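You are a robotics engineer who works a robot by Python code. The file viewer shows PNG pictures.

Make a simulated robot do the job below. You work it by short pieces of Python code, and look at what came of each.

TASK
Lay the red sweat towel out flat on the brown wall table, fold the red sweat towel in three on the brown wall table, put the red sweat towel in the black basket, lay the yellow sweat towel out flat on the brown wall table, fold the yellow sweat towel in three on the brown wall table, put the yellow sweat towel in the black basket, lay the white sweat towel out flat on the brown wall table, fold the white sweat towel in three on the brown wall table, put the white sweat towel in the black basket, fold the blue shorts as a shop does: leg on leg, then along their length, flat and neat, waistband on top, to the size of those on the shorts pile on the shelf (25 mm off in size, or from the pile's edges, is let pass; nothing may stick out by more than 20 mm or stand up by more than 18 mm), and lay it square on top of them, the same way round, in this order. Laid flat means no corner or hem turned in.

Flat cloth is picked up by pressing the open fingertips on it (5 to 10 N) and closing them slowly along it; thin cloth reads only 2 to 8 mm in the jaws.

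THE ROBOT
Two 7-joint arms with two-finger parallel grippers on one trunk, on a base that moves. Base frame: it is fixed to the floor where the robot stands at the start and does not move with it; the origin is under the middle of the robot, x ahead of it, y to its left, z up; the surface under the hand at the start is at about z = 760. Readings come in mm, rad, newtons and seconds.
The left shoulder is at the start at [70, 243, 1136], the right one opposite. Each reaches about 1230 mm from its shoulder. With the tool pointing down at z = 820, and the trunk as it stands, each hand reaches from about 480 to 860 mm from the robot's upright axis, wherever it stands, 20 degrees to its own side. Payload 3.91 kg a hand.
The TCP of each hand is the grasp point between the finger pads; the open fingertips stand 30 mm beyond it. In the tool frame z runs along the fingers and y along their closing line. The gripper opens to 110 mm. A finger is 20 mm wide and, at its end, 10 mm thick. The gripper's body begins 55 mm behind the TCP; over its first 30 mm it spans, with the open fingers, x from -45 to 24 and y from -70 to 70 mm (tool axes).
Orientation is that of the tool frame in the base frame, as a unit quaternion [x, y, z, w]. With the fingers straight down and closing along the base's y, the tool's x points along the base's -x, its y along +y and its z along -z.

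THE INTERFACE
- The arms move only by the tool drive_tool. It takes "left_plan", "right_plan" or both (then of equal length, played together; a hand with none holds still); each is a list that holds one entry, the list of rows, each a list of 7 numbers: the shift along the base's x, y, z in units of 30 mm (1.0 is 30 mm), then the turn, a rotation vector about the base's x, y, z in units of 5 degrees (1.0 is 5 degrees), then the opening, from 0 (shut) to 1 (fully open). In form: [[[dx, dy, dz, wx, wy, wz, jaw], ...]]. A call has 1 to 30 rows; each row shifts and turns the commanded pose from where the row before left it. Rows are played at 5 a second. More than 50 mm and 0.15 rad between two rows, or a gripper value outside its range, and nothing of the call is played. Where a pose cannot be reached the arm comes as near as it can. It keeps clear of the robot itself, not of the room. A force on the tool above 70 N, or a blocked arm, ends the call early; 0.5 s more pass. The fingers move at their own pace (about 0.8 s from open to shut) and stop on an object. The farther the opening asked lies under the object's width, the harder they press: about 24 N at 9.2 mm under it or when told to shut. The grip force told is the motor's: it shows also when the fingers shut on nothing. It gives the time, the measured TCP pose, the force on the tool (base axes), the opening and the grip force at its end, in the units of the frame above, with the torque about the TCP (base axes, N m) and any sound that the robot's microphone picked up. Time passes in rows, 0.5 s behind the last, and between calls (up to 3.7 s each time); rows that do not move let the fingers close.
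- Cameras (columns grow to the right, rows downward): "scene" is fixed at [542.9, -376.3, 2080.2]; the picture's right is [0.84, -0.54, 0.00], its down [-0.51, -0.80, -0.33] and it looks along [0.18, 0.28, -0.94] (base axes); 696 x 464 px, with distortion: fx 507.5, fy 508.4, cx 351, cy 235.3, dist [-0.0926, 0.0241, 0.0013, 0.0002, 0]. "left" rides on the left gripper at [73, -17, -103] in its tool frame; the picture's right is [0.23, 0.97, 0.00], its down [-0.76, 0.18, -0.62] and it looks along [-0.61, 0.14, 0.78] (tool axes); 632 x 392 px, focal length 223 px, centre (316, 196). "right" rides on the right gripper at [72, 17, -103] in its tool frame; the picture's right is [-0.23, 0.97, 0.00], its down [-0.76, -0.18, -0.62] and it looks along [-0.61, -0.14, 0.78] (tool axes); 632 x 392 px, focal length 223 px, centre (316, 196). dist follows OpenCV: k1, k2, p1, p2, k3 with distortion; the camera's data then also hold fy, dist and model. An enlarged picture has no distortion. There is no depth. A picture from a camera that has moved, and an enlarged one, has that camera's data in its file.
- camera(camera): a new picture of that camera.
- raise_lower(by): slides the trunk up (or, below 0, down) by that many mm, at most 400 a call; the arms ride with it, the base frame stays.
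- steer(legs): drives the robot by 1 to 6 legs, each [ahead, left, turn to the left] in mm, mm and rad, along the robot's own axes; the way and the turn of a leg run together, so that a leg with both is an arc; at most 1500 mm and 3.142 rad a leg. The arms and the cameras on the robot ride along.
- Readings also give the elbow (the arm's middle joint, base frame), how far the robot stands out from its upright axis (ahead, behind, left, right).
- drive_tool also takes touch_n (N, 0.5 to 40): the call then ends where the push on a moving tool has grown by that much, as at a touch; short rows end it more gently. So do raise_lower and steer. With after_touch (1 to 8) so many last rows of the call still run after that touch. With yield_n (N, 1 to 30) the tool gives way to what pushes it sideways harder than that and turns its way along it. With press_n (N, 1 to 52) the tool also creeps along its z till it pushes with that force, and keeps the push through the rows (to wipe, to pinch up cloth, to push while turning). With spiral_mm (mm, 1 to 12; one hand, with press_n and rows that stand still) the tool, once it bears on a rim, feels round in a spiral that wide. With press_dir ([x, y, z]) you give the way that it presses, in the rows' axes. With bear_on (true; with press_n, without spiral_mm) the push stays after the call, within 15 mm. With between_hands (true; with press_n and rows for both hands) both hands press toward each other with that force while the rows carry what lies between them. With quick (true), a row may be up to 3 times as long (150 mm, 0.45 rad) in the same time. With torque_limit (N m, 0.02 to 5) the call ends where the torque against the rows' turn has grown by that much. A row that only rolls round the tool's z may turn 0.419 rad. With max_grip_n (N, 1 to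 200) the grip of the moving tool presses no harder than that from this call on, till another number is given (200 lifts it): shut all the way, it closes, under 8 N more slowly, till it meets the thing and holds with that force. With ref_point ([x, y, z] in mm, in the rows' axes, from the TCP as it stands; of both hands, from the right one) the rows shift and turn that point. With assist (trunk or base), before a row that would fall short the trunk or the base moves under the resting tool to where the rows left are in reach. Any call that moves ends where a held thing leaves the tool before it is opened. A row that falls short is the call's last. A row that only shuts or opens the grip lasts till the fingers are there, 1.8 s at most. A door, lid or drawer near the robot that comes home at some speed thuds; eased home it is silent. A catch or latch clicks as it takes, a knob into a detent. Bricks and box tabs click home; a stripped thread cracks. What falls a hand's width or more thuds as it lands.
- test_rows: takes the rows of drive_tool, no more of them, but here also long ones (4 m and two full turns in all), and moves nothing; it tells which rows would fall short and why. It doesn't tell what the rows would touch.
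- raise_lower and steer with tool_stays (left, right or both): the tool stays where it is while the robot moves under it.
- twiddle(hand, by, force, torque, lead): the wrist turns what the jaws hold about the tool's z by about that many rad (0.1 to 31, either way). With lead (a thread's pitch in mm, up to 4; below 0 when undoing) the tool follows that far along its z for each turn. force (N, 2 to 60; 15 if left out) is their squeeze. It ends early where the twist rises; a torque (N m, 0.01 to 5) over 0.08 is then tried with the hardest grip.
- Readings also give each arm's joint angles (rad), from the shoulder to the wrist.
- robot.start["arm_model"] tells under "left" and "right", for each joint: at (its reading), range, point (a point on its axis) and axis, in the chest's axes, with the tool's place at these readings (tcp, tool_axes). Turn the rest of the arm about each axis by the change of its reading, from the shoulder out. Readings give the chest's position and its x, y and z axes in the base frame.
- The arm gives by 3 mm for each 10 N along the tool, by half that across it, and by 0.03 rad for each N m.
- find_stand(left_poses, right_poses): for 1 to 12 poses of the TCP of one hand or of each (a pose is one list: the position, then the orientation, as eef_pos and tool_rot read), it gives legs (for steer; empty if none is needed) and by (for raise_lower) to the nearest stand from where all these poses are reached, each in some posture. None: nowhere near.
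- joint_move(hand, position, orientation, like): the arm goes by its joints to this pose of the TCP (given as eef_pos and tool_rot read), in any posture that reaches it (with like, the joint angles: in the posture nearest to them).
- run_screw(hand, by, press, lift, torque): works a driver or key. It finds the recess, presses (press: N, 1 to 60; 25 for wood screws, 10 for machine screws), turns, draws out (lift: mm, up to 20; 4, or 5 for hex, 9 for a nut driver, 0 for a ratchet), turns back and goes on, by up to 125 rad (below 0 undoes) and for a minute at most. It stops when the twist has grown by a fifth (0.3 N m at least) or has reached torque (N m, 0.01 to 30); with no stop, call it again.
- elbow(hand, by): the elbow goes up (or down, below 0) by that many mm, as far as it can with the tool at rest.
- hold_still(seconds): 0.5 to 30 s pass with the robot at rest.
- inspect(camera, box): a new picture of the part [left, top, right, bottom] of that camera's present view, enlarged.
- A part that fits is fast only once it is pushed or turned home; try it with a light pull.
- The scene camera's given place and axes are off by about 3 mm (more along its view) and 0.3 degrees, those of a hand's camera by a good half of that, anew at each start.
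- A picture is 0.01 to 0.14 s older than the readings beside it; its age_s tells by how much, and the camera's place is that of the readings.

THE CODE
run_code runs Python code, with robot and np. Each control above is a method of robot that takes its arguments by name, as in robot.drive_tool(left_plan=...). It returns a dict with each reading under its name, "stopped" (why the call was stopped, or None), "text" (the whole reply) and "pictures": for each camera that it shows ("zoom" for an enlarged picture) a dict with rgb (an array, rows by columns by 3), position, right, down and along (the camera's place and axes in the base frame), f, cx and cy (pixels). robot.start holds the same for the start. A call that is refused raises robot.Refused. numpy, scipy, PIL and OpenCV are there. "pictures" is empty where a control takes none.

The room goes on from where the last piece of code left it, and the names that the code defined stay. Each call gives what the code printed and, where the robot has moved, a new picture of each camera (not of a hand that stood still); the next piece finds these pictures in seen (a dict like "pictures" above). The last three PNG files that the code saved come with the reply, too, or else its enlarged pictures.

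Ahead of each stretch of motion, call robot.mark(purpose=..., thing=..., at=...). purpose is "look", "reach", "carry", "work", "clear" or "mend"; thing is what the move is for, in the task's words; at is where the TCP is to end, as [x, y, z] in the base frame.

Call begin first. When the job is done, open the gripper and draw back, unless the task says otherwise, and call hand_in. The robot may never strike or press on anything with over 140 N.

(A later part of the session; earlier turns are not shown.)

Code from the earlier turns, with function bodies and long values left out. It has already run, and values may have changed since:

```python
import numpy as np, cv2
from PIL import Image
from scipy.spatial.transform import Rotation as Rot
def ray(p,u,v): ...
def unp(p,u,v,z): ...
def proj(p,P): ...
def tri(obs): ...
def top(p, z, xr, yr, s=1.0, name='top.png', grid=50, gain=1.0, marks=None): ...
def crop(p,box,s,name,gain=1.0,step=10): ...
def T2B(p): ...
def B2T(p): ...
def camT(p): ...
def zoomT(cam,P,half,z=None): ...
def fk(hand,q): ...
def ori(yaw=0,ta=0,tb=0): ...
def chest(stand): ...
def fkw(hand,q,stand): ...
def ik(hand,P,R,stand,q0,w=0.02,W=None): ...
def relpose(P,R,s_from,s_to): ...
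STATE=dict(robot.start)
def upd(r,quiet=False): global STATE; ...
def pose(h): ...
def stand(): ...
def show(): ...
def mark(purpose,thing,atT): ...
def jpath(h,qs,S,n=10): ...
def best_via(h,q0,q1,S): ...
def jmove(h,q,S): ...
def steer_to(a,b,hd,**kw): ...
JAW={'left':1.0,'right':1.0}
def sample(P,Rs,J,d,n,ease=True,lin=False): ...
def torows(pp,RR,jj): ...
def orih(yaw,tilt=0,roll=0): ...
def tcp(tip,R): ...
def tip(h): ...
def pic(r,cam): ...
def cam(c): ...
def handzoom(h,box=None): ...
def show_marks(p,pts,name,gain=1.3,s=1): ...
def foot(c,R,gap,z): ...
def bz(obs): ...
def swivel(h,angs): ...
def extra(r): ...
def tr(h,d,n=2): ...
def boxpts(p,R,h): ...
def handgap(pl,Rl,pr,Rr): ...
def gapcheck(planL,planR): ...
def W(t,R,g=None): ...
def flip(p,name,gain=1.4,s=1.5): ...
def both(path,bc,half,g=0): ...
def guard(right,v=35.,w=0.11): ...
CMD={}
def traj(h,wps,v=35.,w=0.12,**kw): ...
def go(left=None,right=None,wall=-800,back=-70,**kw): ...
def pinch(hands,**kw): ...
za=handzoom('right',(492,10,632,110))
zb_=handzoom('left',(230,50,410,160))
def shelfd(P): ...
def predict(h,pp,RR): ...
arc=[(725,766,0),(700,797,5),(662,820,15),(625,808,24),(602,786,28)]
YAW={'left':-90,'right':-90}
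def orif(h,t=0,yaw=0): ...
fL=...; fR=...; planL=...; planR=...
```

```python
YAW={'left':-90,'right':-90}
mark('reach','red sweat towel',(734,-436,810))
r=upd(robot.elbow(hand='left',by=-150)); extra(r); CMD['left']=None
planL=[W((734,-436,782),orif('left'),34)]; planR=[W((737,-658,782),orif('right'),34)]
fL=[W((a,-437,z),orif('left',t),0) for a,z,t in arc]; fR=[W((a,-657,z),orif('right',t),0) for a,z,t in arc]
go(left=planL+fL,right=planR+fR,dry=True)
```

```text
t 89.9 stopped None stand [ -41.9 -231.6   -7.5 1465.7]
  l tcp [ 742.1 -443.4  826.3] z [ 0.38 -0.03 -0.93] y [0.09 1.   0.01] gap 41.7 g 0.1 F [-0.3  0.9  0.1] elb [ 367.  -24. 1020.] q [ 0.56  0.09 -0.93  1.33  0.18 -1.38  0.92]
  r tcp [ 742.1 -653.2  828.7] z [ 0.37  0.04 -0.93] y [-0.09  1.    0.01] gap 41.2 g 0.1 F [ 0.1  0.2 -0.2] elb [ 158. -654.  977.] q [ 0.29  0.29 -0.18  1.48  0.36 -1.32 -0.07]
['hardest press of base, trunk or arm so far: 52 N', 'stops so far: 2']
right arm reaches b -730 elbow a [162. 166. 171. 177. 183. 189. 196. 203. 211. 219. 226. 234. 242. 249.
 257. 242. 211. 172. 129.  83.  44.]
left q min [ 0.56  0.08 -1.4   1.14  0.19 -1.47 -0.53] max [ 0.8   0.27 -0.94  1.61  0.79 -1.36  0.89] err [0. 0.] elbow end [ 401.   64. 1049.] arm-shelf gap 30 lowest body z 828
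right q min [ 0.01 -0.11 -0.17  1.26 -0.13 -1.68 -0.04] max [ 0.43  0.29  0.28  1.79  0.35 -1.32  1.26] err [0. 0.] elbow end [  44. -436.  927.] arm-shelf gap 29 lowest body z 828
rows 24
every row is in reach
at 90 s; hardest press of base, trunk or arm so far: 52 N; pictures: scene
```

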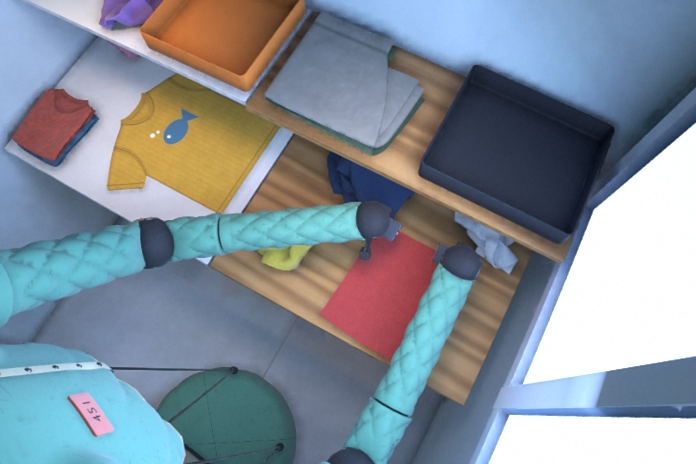

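```python
def extra(r):
    x=[l for l in r['text'].split('\n') if not any(l.startswith(x) for x in ('t:','left_','right_','trunk travel','robot x','stands out','chest','left joints','right joints','hardest press','stops so far'))]
    if x: print(x)
planL=[W((734,-436,786),orif('left'),34)]; planR=[W((737,-658,786),orif('right'),34)]
mark('reach','red sweat towel',planR[0][0])
r=go(left=planL,right=planR,w=0.13)
pl=cam('left'); pr=cam('right')
show_marks(pl,foot((734,-436),orif('left'),34,765),'l.png',1.4,1.5); show_marks(pr,foot((737,-658),orif('right'),34,764),'r.png',1.4,1.5)
z=zoomT('scene',(600,-545,770),110); top(z,764,(410,800),(-720,-380),2.2,'top.png',20)
```

```text
t 93.6 stopped None stand [ -41.9 -231.6   -7.5 1465.4]
  l tcp [ 735.5 -436.   817.1] z [-0. -0. -1.] y [ 1.    0.01 -0.  ] gap 35.6 g 0.1 F [ 0.4  0.  -0.3] elb [ 458.  -13. 1098.] q [ 0.8   0.14 -1.2   1.18  0.77 -1.46 -0.5 ]
  r tcp [ 735.  -656.9  817. ] z [-0.  0. -1.] y [ 1.  0. -0.] gap 35.0 g 0.1 F [ 0.1 -0.2  0.4] elb [ 245. -498.  984.] q [ 0.41 -0.04  0.21  1.33 -0.12 -1.7   1.24]
["left joints allow a turn about the tool's z of: [2.618, -3.665]", "right joints allow a turn about the tool's z of: [0.873, -4.887]", 'hardest press of base, trunk or arm so far: 52 N', 'stops so far: 2']
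at 94 s; hardest press of base, trunk or arm so far: 52 N; pictures: scene, right, left, l.png, r.png, top.png
```

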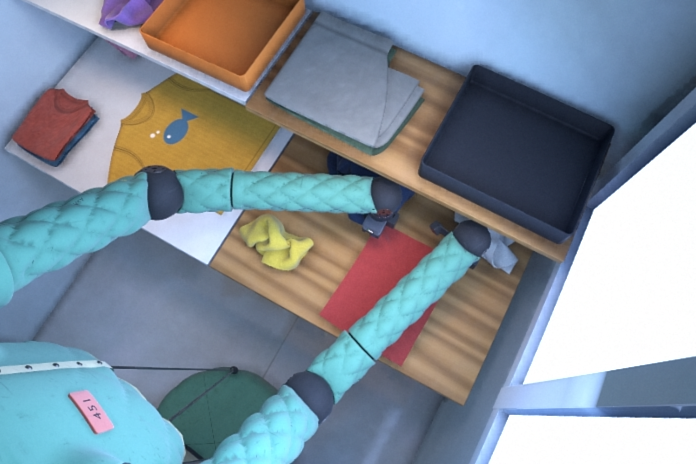

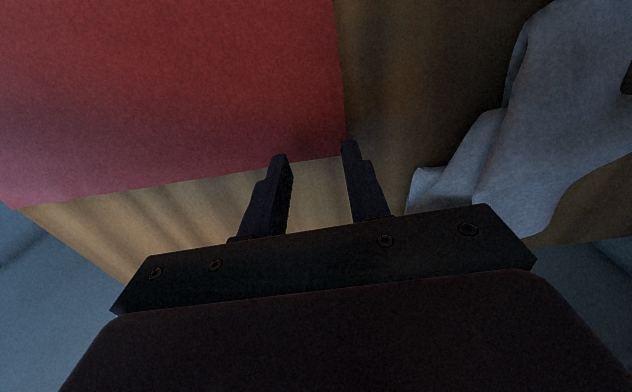

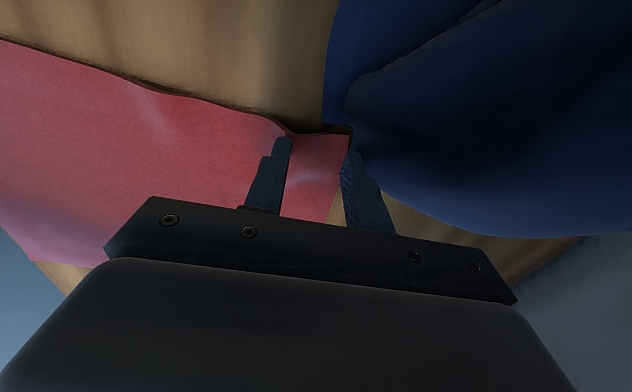

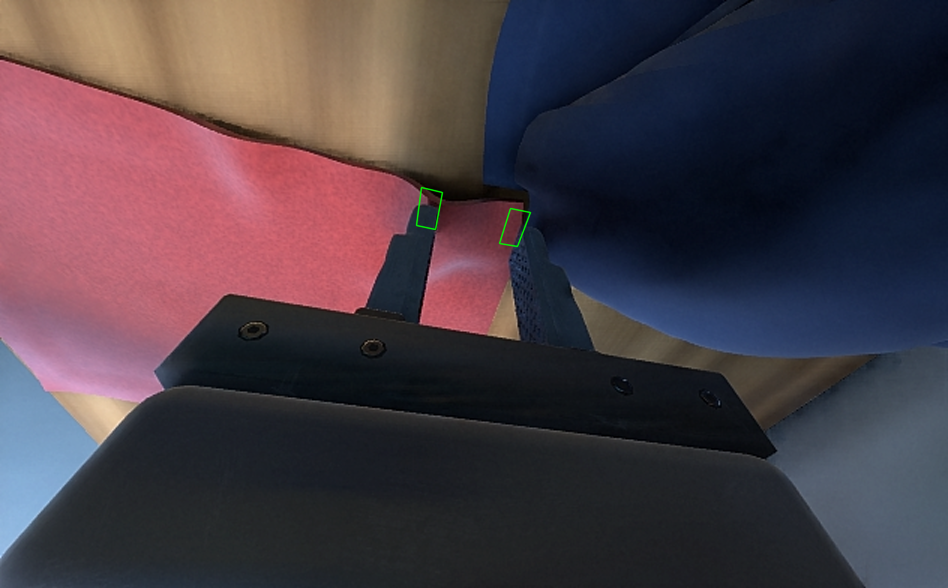

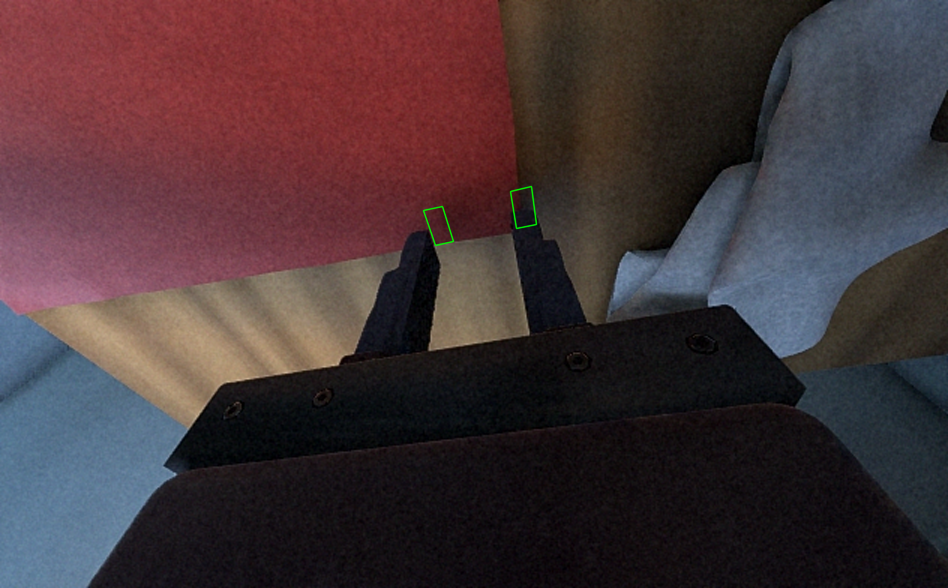

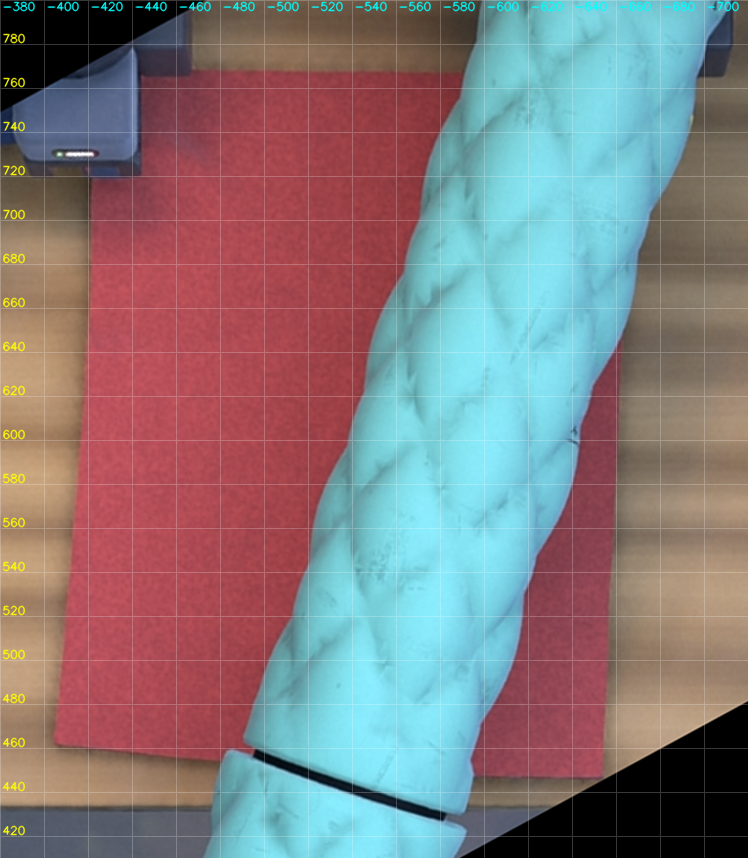

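```python
za=handzoom('left',(60,20,360,200))
# side view: plane of the left hem, a against z
aa=np.arange(560,780,0.25); zz=np.arange(800,750,-0.25); A,Z=np.meshgrid(aa,zz); Bb=np.interp(A,[460,600,660,720,760],[-404,-416,-420,-423,-424])
uv=proj(za,np.stack([A,Bb,Z],-1)).astype(np.float32); im=np.clip(cv2.remap(za['rgb'],uv[...,0],uv[...,1],cv2.INTER_CUBIC)*1.5,0,255).astype(np.uint8)
for zv in (760,770,780): cv2.line(im,(0,int((800-zv)*4)),(im.shape[1],int((800-zv)*4)),(0,255,0),1)
Image.fromarray(im).save('l.png')
```

```text
at 94 s; hardest press of base, trunk or arm so far: 52 N; pictures: l.png
```

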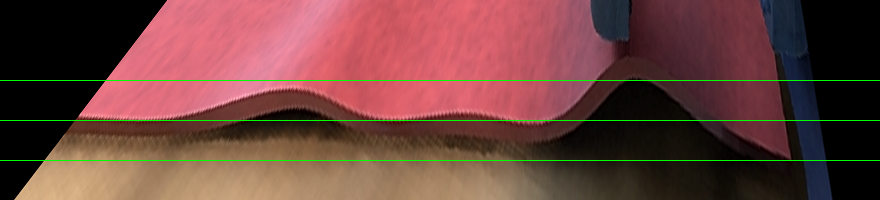

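```python
planL=[W((620,-430,805),orif('left'),34),W((486,-418,780),orif('left'),34)]; planR=[W((620,-650,805),orif('right'),34),W((470,-642,786),orif('right'),34)]
go(left=planL,right=planR,dry=True)
mark('reach','red sweat towel',planL[-1][0])
r=go(left=planL,right=planR)
pl=cam('left'); pr=cam('right')
show_marks(pl,foot((486,-418),orif('left'),34,765),'l.png',1.4,1.5); show_marks(pr,foot((470,-642),orif('right'),34,764),'r.png',1.4,1.5)
```

```text
right arm reaches b -691 elbow a [225. 192. 158. 123.  88.  52.  14.]
left q min [ 0.58  0.15 -1.3   1.19  0.63 -1.58 -0.51] max [ 0.79  0.29 -1.2   1.69  0.78 -1.46 -0.19] err [0. 0.] elbow end [ 372.   83. 1030.] arm-shelf gap 29 lowest body z 865
right q min [-0.05 -0.09  0.2   1.31 -0.13 -1.84  1.17] max [ 0.41 -0.05  0.24  1.89 -0.08 -1.71  1.25] err [0. 0.] elbow end [  14. -440.  925.] arm-shelf gap 29 lowest body z 871
rows 10
every row is in reach
t 96.7 stopped None stand [ -42.  -231.5   -7.5 1465.1]
  l tcp [ 487.2 -417.7  810.8] z [-0. -0. -1.] y [ 1.    0.01 -0.  ] gap 35.6 g 0.1 F [ 0.1  0.  -0.2] elb [ 370.   74. 1027.] q [ 0.58  0.28 -1.31  1.7   0.62 -1.59 -0.16]
  r tcp [ 467.8 -641.   816.9] z [-0. -0. -1.] y [ 1.  0. -0.] gap 35.0 g 0.1 F [0.  0.  0.1] elb [   4. -442.  925.] q [-0.06 -0.09  0.26  1.91 -0.08 -1.81  1.15]
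["left joints allow a turn about the tool's z of: [3.491, -2.967]", "right joints allow a turn about the tool's z of: [0.175, -5.236]", 'hardest press of base, trunk or arm so far: 52 N', 'stops so far: 2']
at 97 s; hardest press of base, trunk or arm so far: 52 N; pictures: scene, right, left, l.png, r.png
```

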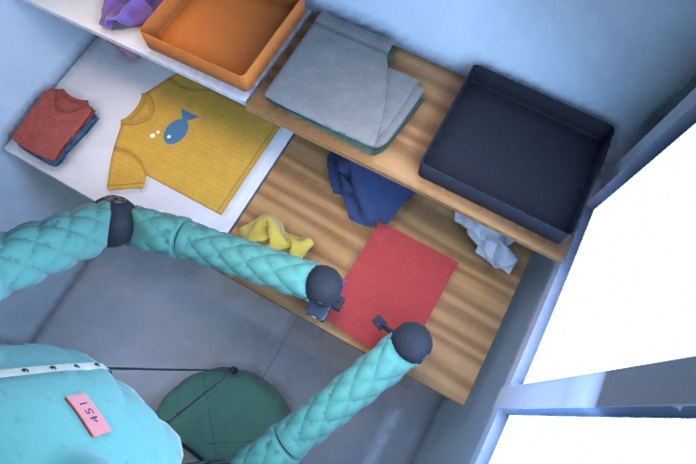

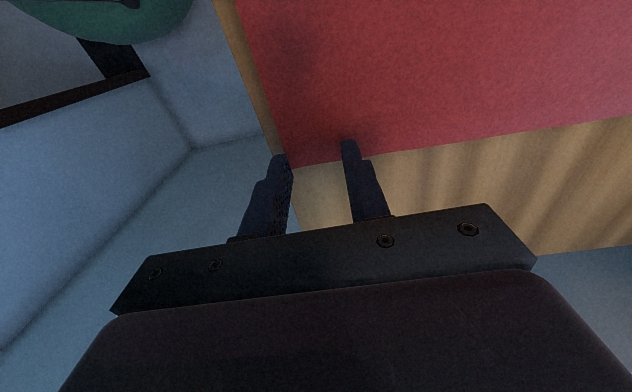

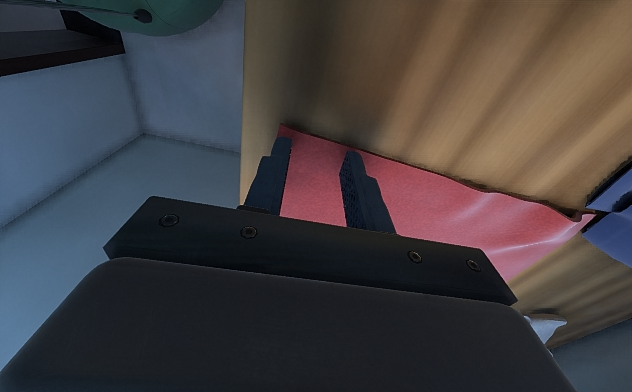

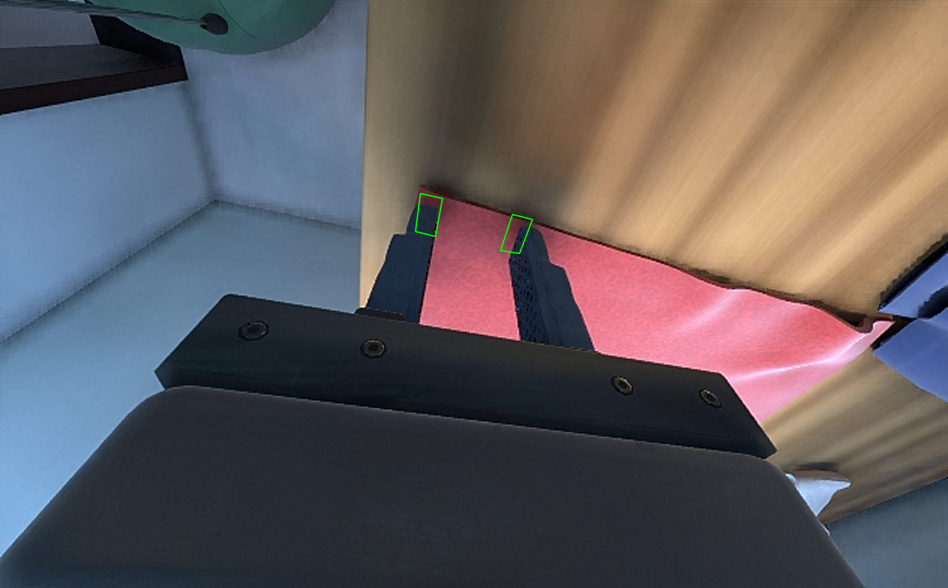

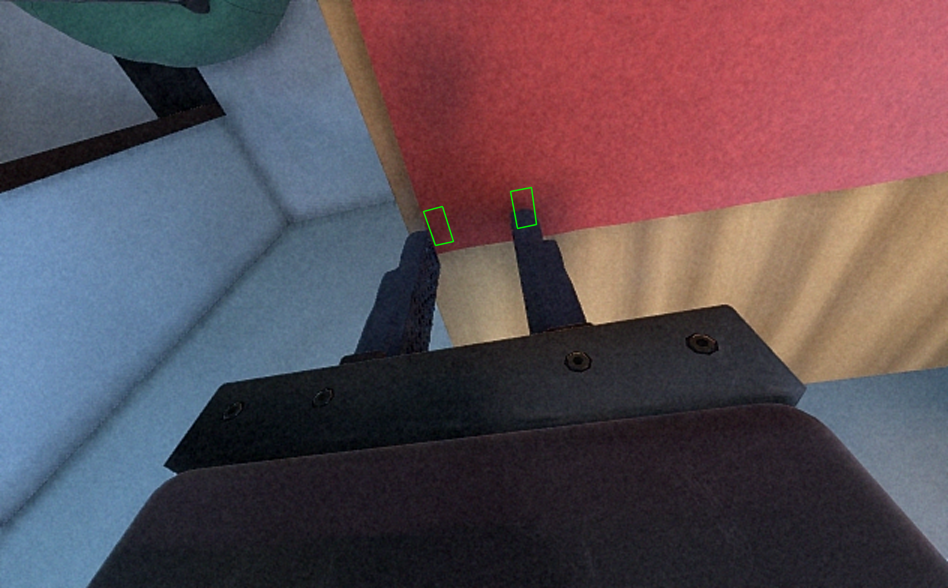

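```python
print('corner',unp(pr,192,148,0),unp(pl,144,133,0),'door post foot',unp(pr,149,76,0),unp(pl,125,53,0))
def slide(plans,press=3,n_wait=2,n=4,gap=None):
    """plans: hand -> shift (table frame) while pressing down"""
    kw={}
    for h,d in plans.items():
        j0=JAW[h]; j1=j0 if gap is None else gap/110
        kw[h+'_plan']=[[[0,0,0,0,0,0,j0]]*n_wait+[[*(T2B(d)/30/n).tolist(),0,0,0,float(j0+(j1-j0)*(i+1)/n)] for i in range(n)]]
        JAW[h]=j1; CMD[h]=None
    r=robot.drive_tool(**kw,press_n=press,press_dir=[0,0,-1]); upd(r,True); extra(r)
    for h in plans: print(h,'tip',tip(h).round(1),B2T(STATE[h+'_ft_force']).round(1))
    return r
mark('work','red sweat towel',(469,-418,796))
go(left=[W((485,-419,767),orif('left'),34)],v=8,ease=False,quiet=True)
slide({'left':(-16,1,0)},press=3)
r=go(left=[W((469,-418,778),orif('left'),34)],v=8,ease=False,quiet=True)
pl=cam('left'); flip(pl,'l.png',1.3,1.5)
z=zoomT('scene',(600,-545,770),110); top(z,764,(410,800),(-720,-380),2.2,'top.png',20)
```

```text
corner [-167.15 -884.93    0.  ] [-159.92 -889.7     0.  ] door post foot [-158.64 -588.53    0.  ] [-155.96 -590.53    0.  ]
["left joints allow a turn about the tool's z of: [3.316, -2.967]", 'hardest press of base, trunk or arm so far: 52 N', 'stops so far: 2']
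left tip [ 470.5 -418.   764.4] [ 1.6 -0.6  2.6]
["left joints allow a turn about the tool's z of: [3.491, -2.967]", 'hardest press of base, trunk or arm so far: 52 N', 'stops so far: 2']
at 100 s; hardest press of base, trunk or arm so far: 52 N; pictures: scene, left, l.png, top.png
```

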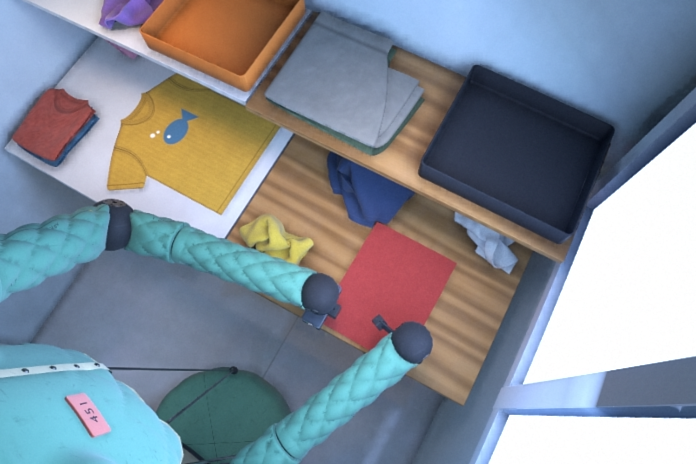

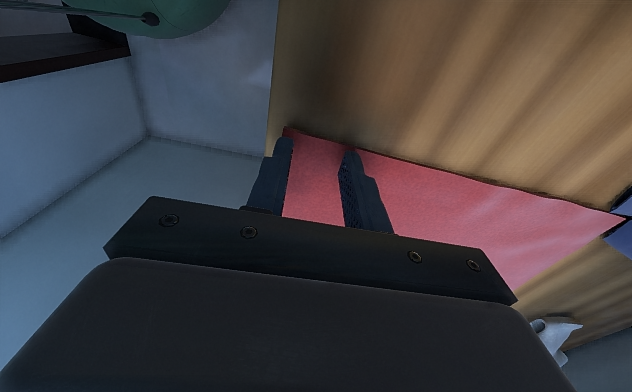

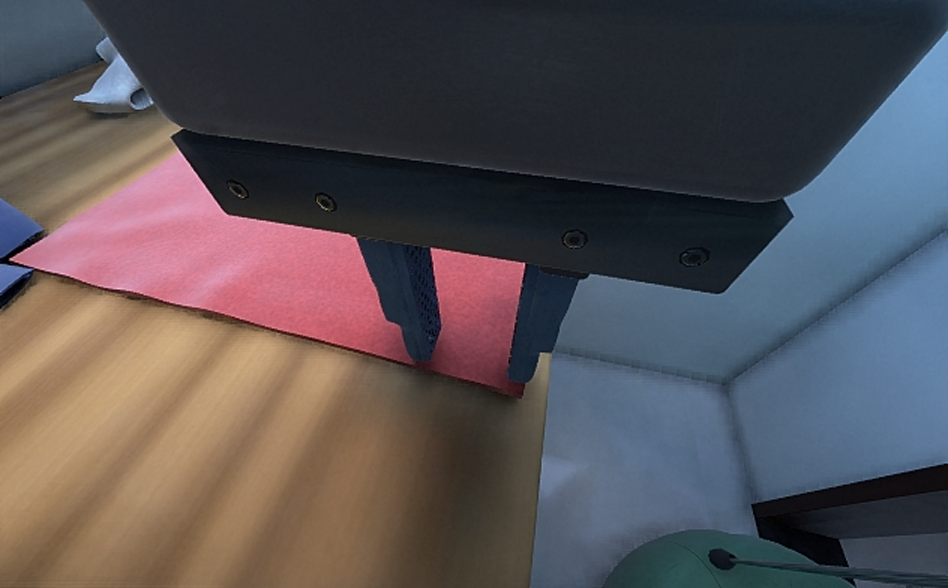

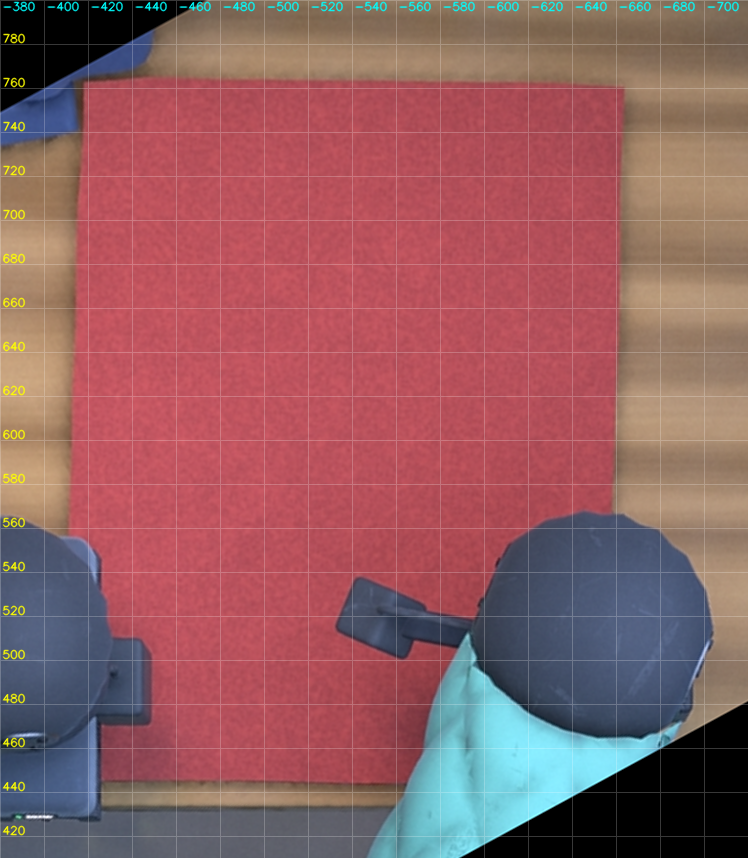

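```python
def pinch(hands,press=7,n_wait=3,n_close=6,n_hold=1,shift=None,**kw):
    if isinstance(hands,str): hands=[hands]
    plans={}
    for h in hands:
        j=JAW[h]; s=np.zeros(3) if shift is None else T2B(shift[h] if isinstance(shift,dict) else shift)/30/n_close
        plans[h+'_plan']=[[[0,0,0,0,0,0,float(j)]]*n_wait+[[*s.tolist(),0,0,0,float(x)] for x in np.linspace(j,0,n_close+1)[1:]]+[[0,0,0,0,0,0,0]]*n_hold]
    r=robot.drive_tool(**plans,press_n=press,press_dir=[0,0,-1],**kw); upd(r,True); extra(r)
    for h in hands: JAW[h]=0; CMD[h]=None; print(h,'tip',tip(h).round(1),'gap',STATE[h+'_finger_gap'],'F',B2T(STATE[h+'_ft_force']).round(1))
    return r
mark('reach','red sweat towel',(468,-641,794))
go(left=[W((468,-418,766),orif('left'),34)],right=[W((468,-641,766),orif('right'),34)],v=8,ease=False,quiet=True)
r=pinch(['left','right'],shift=(14,0,0))
za=handzoom('left',(236,90,396,190)); zb_=handzoom('right',(236,100,396,200)); flip(za,'l.png',1.6,1); flip(zb_,'r.png',1.8,1)
```

```text
["left joints allow a turn about the tool's z of: [3.491, -2.967]", "right joints allow a turn about the tool's z of: [0.175, -5.236]", 'hardest press of base, trunk or arm so far: 52 N', 'stops so far: 2']
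left tip [ 481.1 -419.4  763.8] gap 6.2 F [-2.2 -0.4  7.4]
right tip [ 480.  -639.4  764.1] gap 3.4 F [-1.8  1.   7. ]
at 103 s; hardest press of base, trunk or arm so far: 52 N; pictures: scene, right, left, l.png, r.png
```

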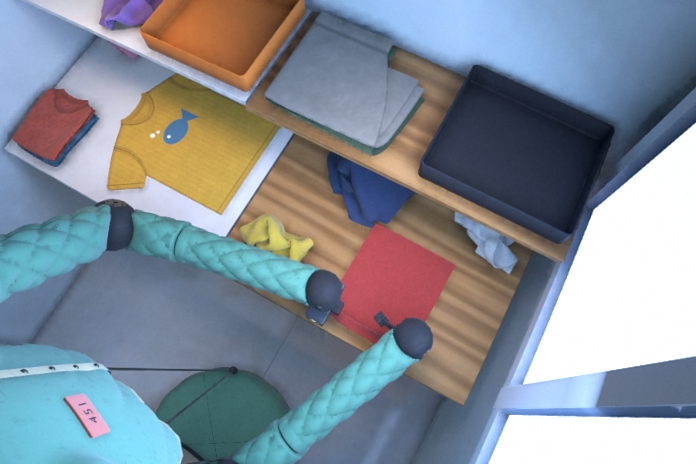

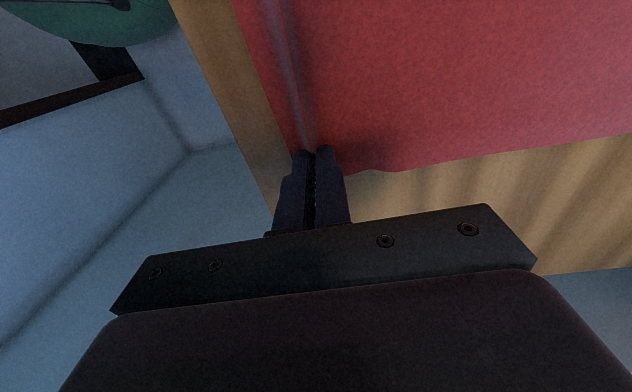

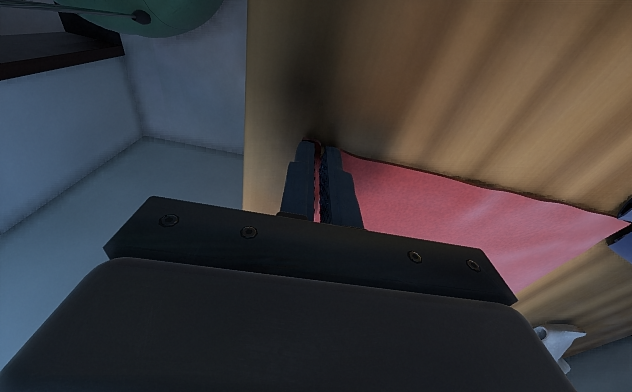

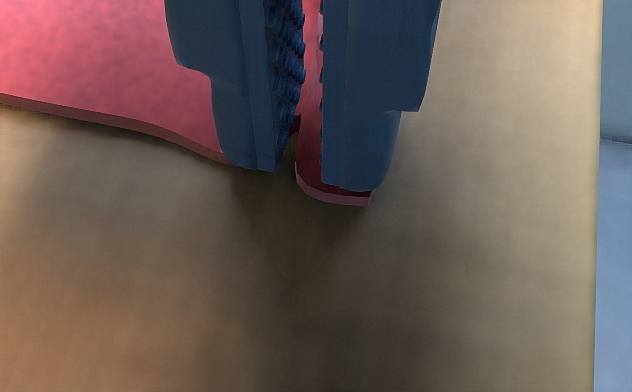

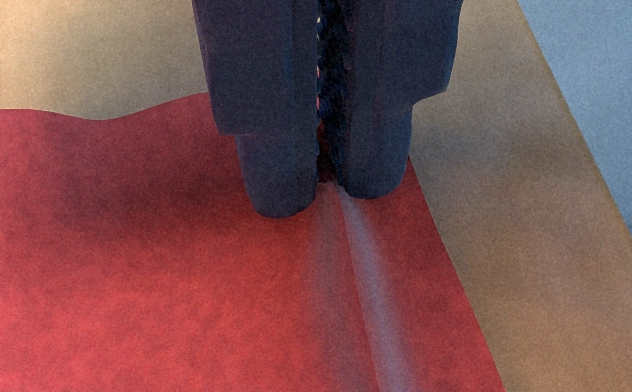

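```python
arc=[(503,795,0),(546,821,0),(583,808,-3),(605,786,-5)]
fL=[W((a,-420-(a-481)*0.035,z),orif('left',t),0) for a,z,t in arc]; fR=[W((a,-639-(a-481)*0.035,z),orif('right',t),0) for a,z,t in arc]
mark('work','red sweat towel',fR[-1][0])
r=go(left=fL,right=fR,v=15,tail=1)
za=handzoom('left',(176,60,456,230)); flip(za,'l.png',1.5,1.3)
z=zoomT('scene',(600,-545,770),110); top(z,768,(410,800),(-720,-380),2.2,'top.png',20)
```

```text
t 107.1 stopped None stand [ -41.9 -231.6   -7.5 1464.6]
  l tcp [ 607.7 -423.5  812.5] z [-0.08  0.   -1.  ] y [ 1.   -0.   -0.08] gap 2.5 g 24.5 F [ 0.4 -0.6 -0.1] elb [ 413.   37. 1055.] q [ 0.68  0.22 -1.22  1.46  0.77 -1.56 -0.36]
  r tcp [ 607.8 -644.1  812.7] z [-0.08 -0.   -1.  ] y [ 1.    0.   -0.08] gap 3.4 g 24.0 F [-0.2  0.5  0.3] elb [ 141. -472.  942.] q [ 0.2  -0.07  0.22  1.61 -0.14 -1.84  1.21]
["left joints allow a turn about the tool's z of: [2.793, -2.967]", "right joints allow a turn about the tool's z of: [0.349, -5.061]", 'hardest press of base, trunk or arm so far: 52 N', 'stops so far: 2']
at 107 s; hardest press of base, trunk or arm so far: 52 N; pictures: scene, right, left, l.png, top.png
```

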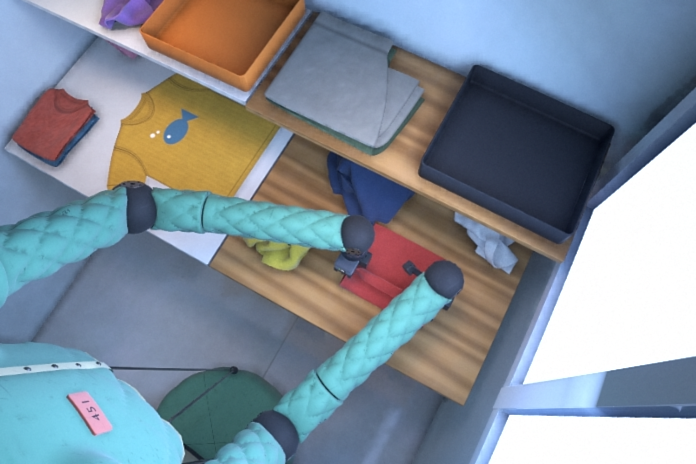

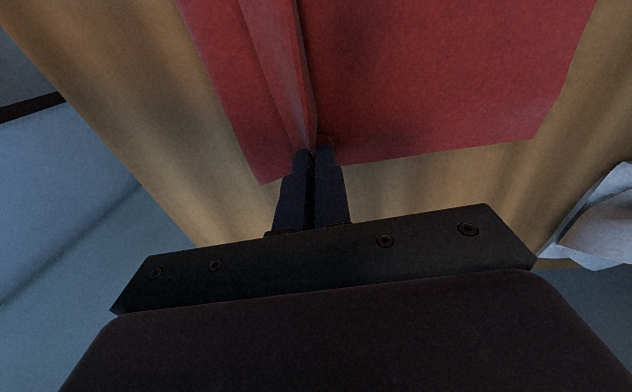

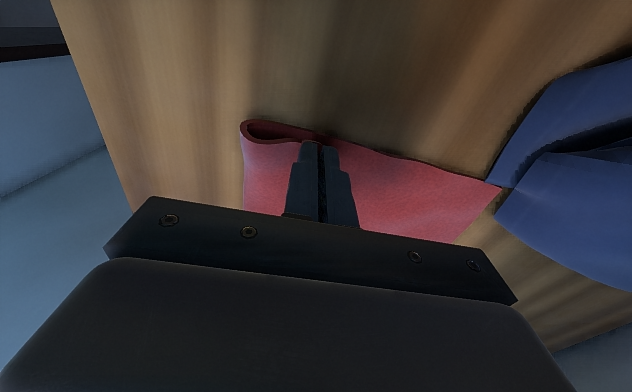

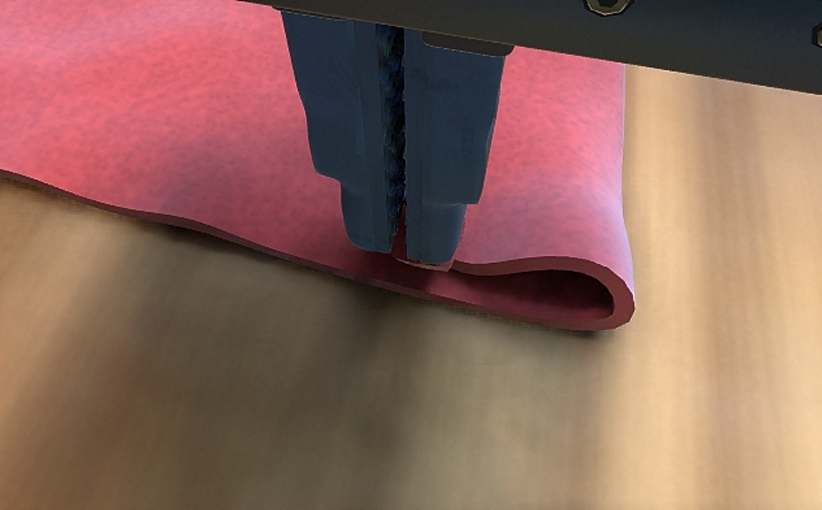

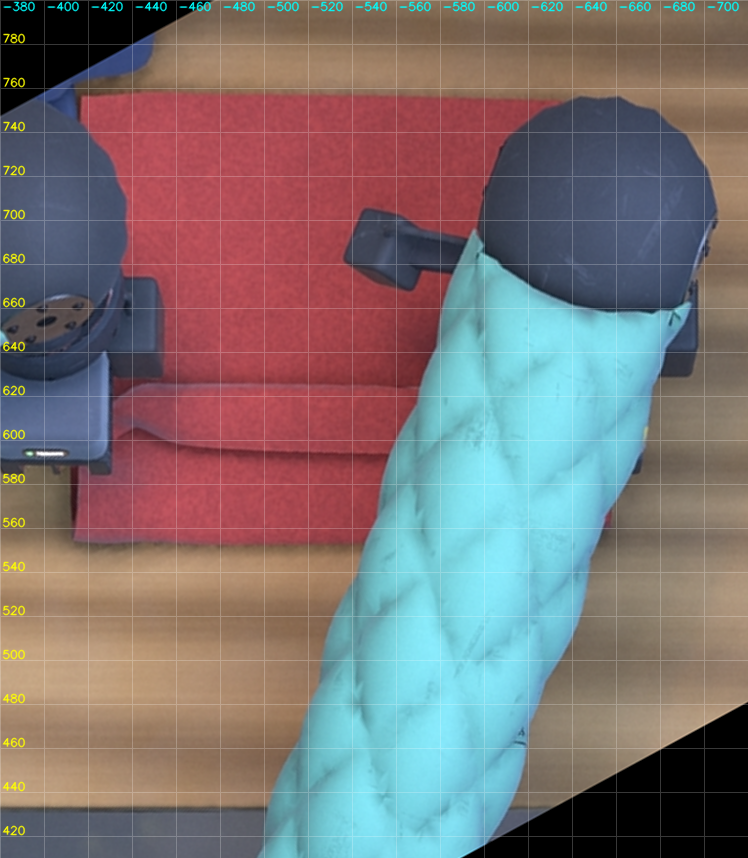

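```python
rel=[(622,784,-5,28),(650,779,-5,30)]
fL=[W((a,-425,z),orif('left',t),g) for a,z,t,g in rel]; fR=[W((a,-644,z),orif('right',t),g) for a,z,t,g in rel]
mark('clear','red sweat towel',fR[-1][0])
r=go(left=fL[:1],right=fR[:1],n=4,ease=False)
za=handzoom('left',(176,60,456,230)); flip(za,'l.png',1.5,1.3)
z=zoomT('scene',(600,-545,770),110); top(z,768,(510,800),(-720,-380),2.2,'top.png',20)
```

```text
t 108.5 stopped None stand [ -41.9 -231.6   -7.5 1464.6]
  l tcp [ 624.6 -424.2  810.7] z [-0.09  0.   -1.  ] y [ 1.   -0.   -0.09] gap 28.3 g 0.1 F [ 0.5  0.2 -0.1] elb [ 419.   31. 1060.] q [ 0.69  0.21 -1.21  1.42  0.78 -1.56 -0.39]
  r tcp [ 624.8 -645.4  810.9] z [-0.08 -0.   -1.  ] y [ 1.    0.   -0.08] gap 28.3 g 0.2 F [0.  0.2 0.2] elb [ 158. -476.  947.] q [ 0.23 -0.07  0.22  1.56 -0.14 -1.83  1.21]
["left joints allow a turn about the tool's z of: [2.793, -3.142]", "right joints allow a turn about the tool's z of: [0.349, -5.061]", 'hardest press of base, trunk or arm so far: 52 N', 'stops so far: 2']
at 109 s; hardest press of base, trunk or arm so far: 52 N; pictures: scene, right, left, l.png, top.png
```

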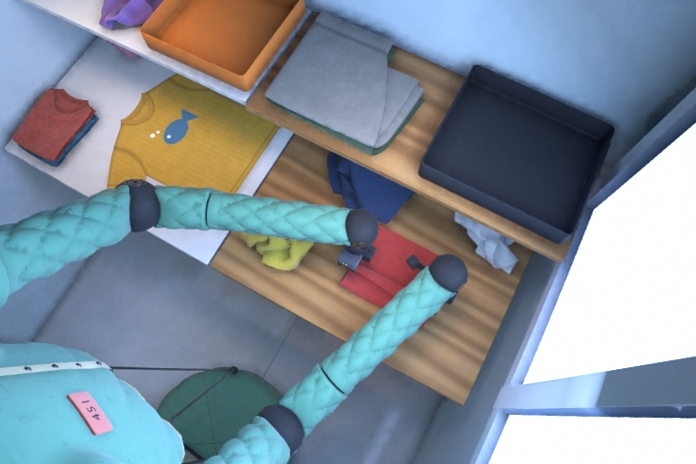

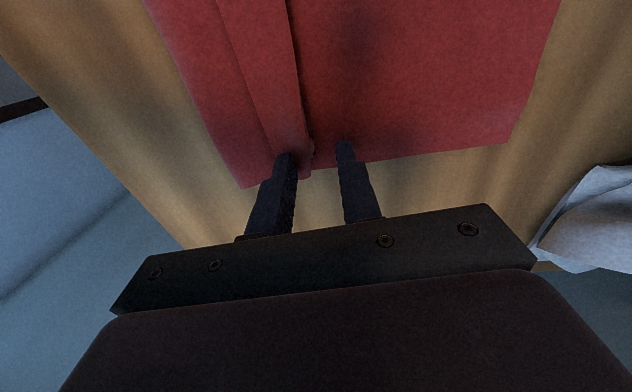

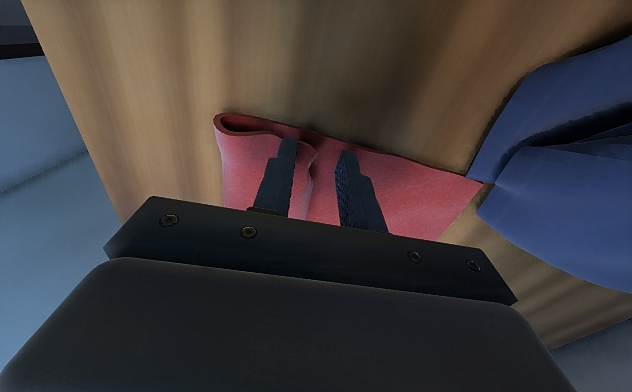

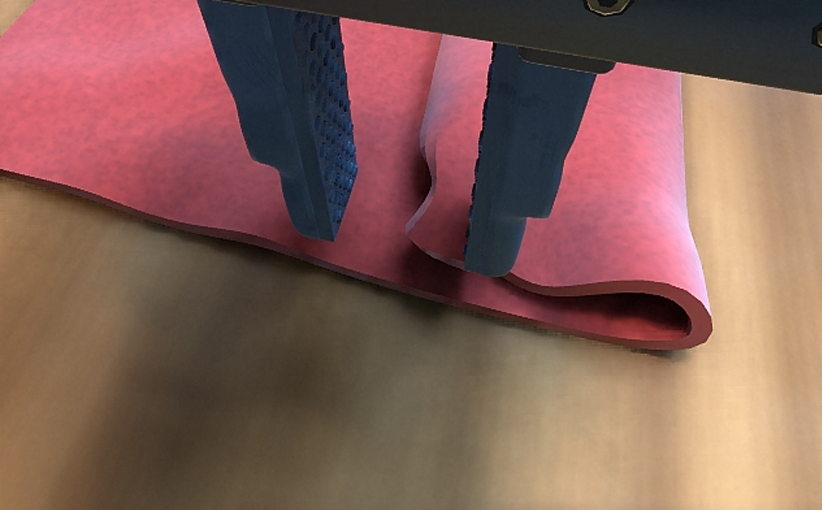

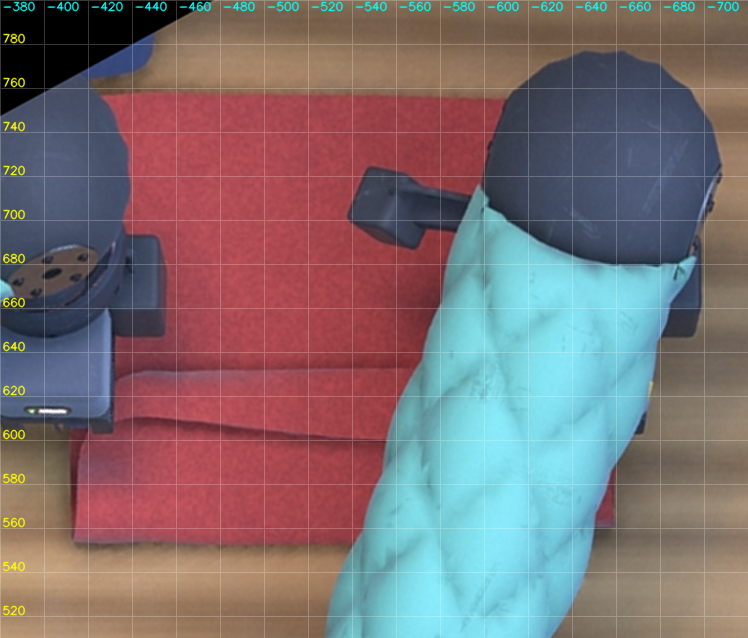

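```python
rel=[(650,778,-4,28),(678,776,-3,28)]
fL=[W((a,-426,z),orif('left',t),g) for a,z,t,g in rel]; fR=[W((a,-644,z),orif('right',t),g) for a,z,t,g in rel]
mark('work','red sweat towel',fR[-1][0])
r=go(left=fL,right=fR,n=6,ease=False)
za=handzoom('left',(136,40,456,230)); flip(za,'l.png',1.5,1.3)
z=zoomT('scene',(600,-545,770),110); top(z,768,(510,800),(-720,-380),2.2,'top.png',20)
```

```text
t 110.3 stopped None stand [ -41.9 -231.6   -7.5 1464.5]
  l tcp [ 679.7 -425.5  802.6] z [-0.05  0.   -1.  ] y [ 1.   -0.   -0.05] gap 28.3 g 0.2 F [-0.  -0.2 -0.2] elb [ 435.   12. 1073.] q [ 0.73  0.18 -1.2   1.3   0.77 -1.5  -0.45]
  r tcp [ 679.9 -645.8  803.1] z [-0.05 -0.   -1.  ] y [ 1.    0.   -0.05] gap 28.3 g 0.0 F [-0.1  0.4  1.2] elb [ 201. -481.  963.] q [ 0.32 -0.07  0.22  1.43 -0.15 -1.76  1.23]
["left joints allow a turn about the tool's z of: [2.618, -3.316]", "right joints allow a turn about the tool's z of: [0.524, -5.061]", 'hardest press of base, trunk or arm so far: 52 N', 'stops so far: 2']
at 111 s; hardest press of base, trunk or arm so far: 52 N; pictures: scene, right, left, l.png, top.png
```

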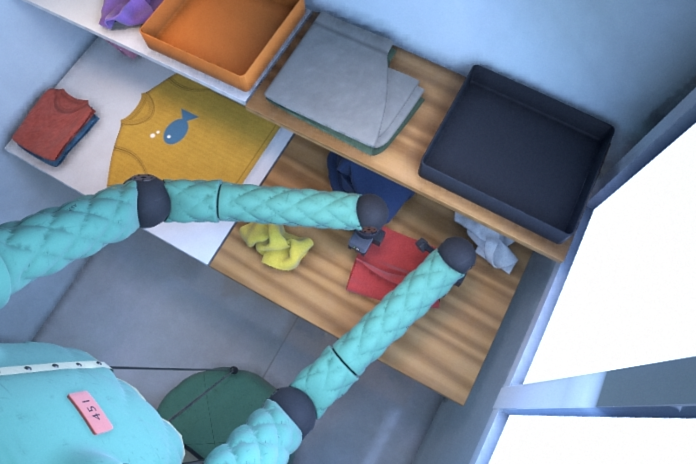

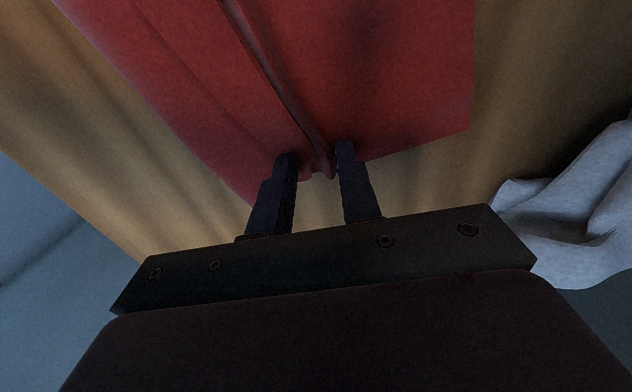

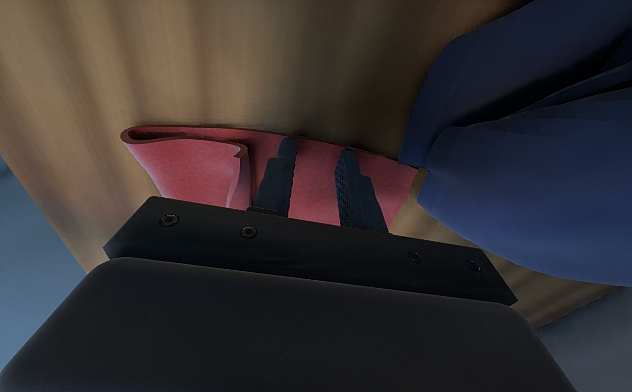

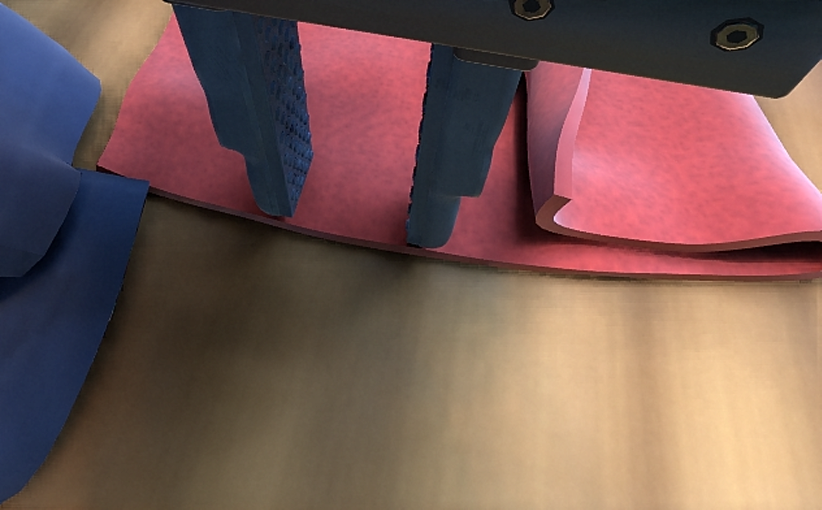

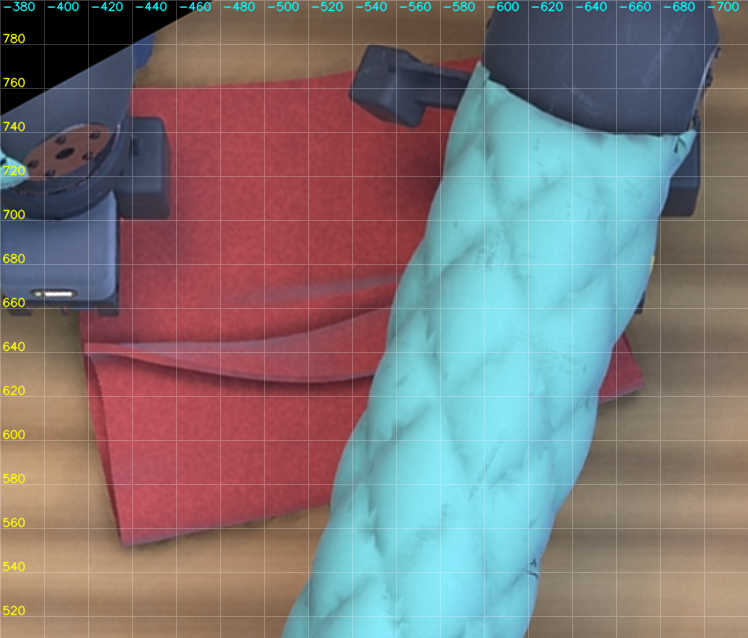

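```python
mark('mend','red sweat towel',(640,-426,830))
r=go(left=[W((672,-426,797),orif('left'),28),W((642,-428,800),orif('left'),28)],right=[W((674,-644,797),orif('right'),28),W((660,-644,802),orif('right'),28)],v=12,ease=False)
za=handzoom('left',(156,40,476,230)); flip(za,'l.png',1.5,1.3)
zb_=handzoom('right',(156,30,476,220)); flip(zb_,'r.png',1.9,1.3)
z=zoomT('scene',(640,-545,770),110); top(z,768,(510,830),(-720,-380),2.2,'top.png',20)
```

```text
t 112.2 stopped None stand [ -41.9 -231.6   -7.5 1464.9]
  l tcp [ 642.4 -427.5  826.5] z [-0.  0. -1.] y [ 1. -0. -0.] gap 28.3 g 0.1 F [ 0.4 -0.  -0.1] elb [ 429.   33. 1069.] q [ 0.72  0.22 -1.23  1.44  0.72 -1.54 -0.36]
  r tcp [ 660.2 -645.1  828.8] z [-0. -0. -1.] y [ 1.  0. -0.] gap 28.3 g 0.0 F [0.  0.1 0. ] elb [ 180. -473.  955.] q [ 0.27 -0.08  0.22  1.55 -0.14 -1.78  1.21]
["left joints allow a turn about the tool's z of: [2.793, -2.967]", "right joints allow a turn about the tool's z of: [0.349, -5.061]", 'hardest press of base, trunk or arm so far: 52 N', 'stops so far: 2']
at 112 s; hardest press of base, trunk or arm so far: 52 N; pictures: scene, right, left, l.png, r.png, top.png
```

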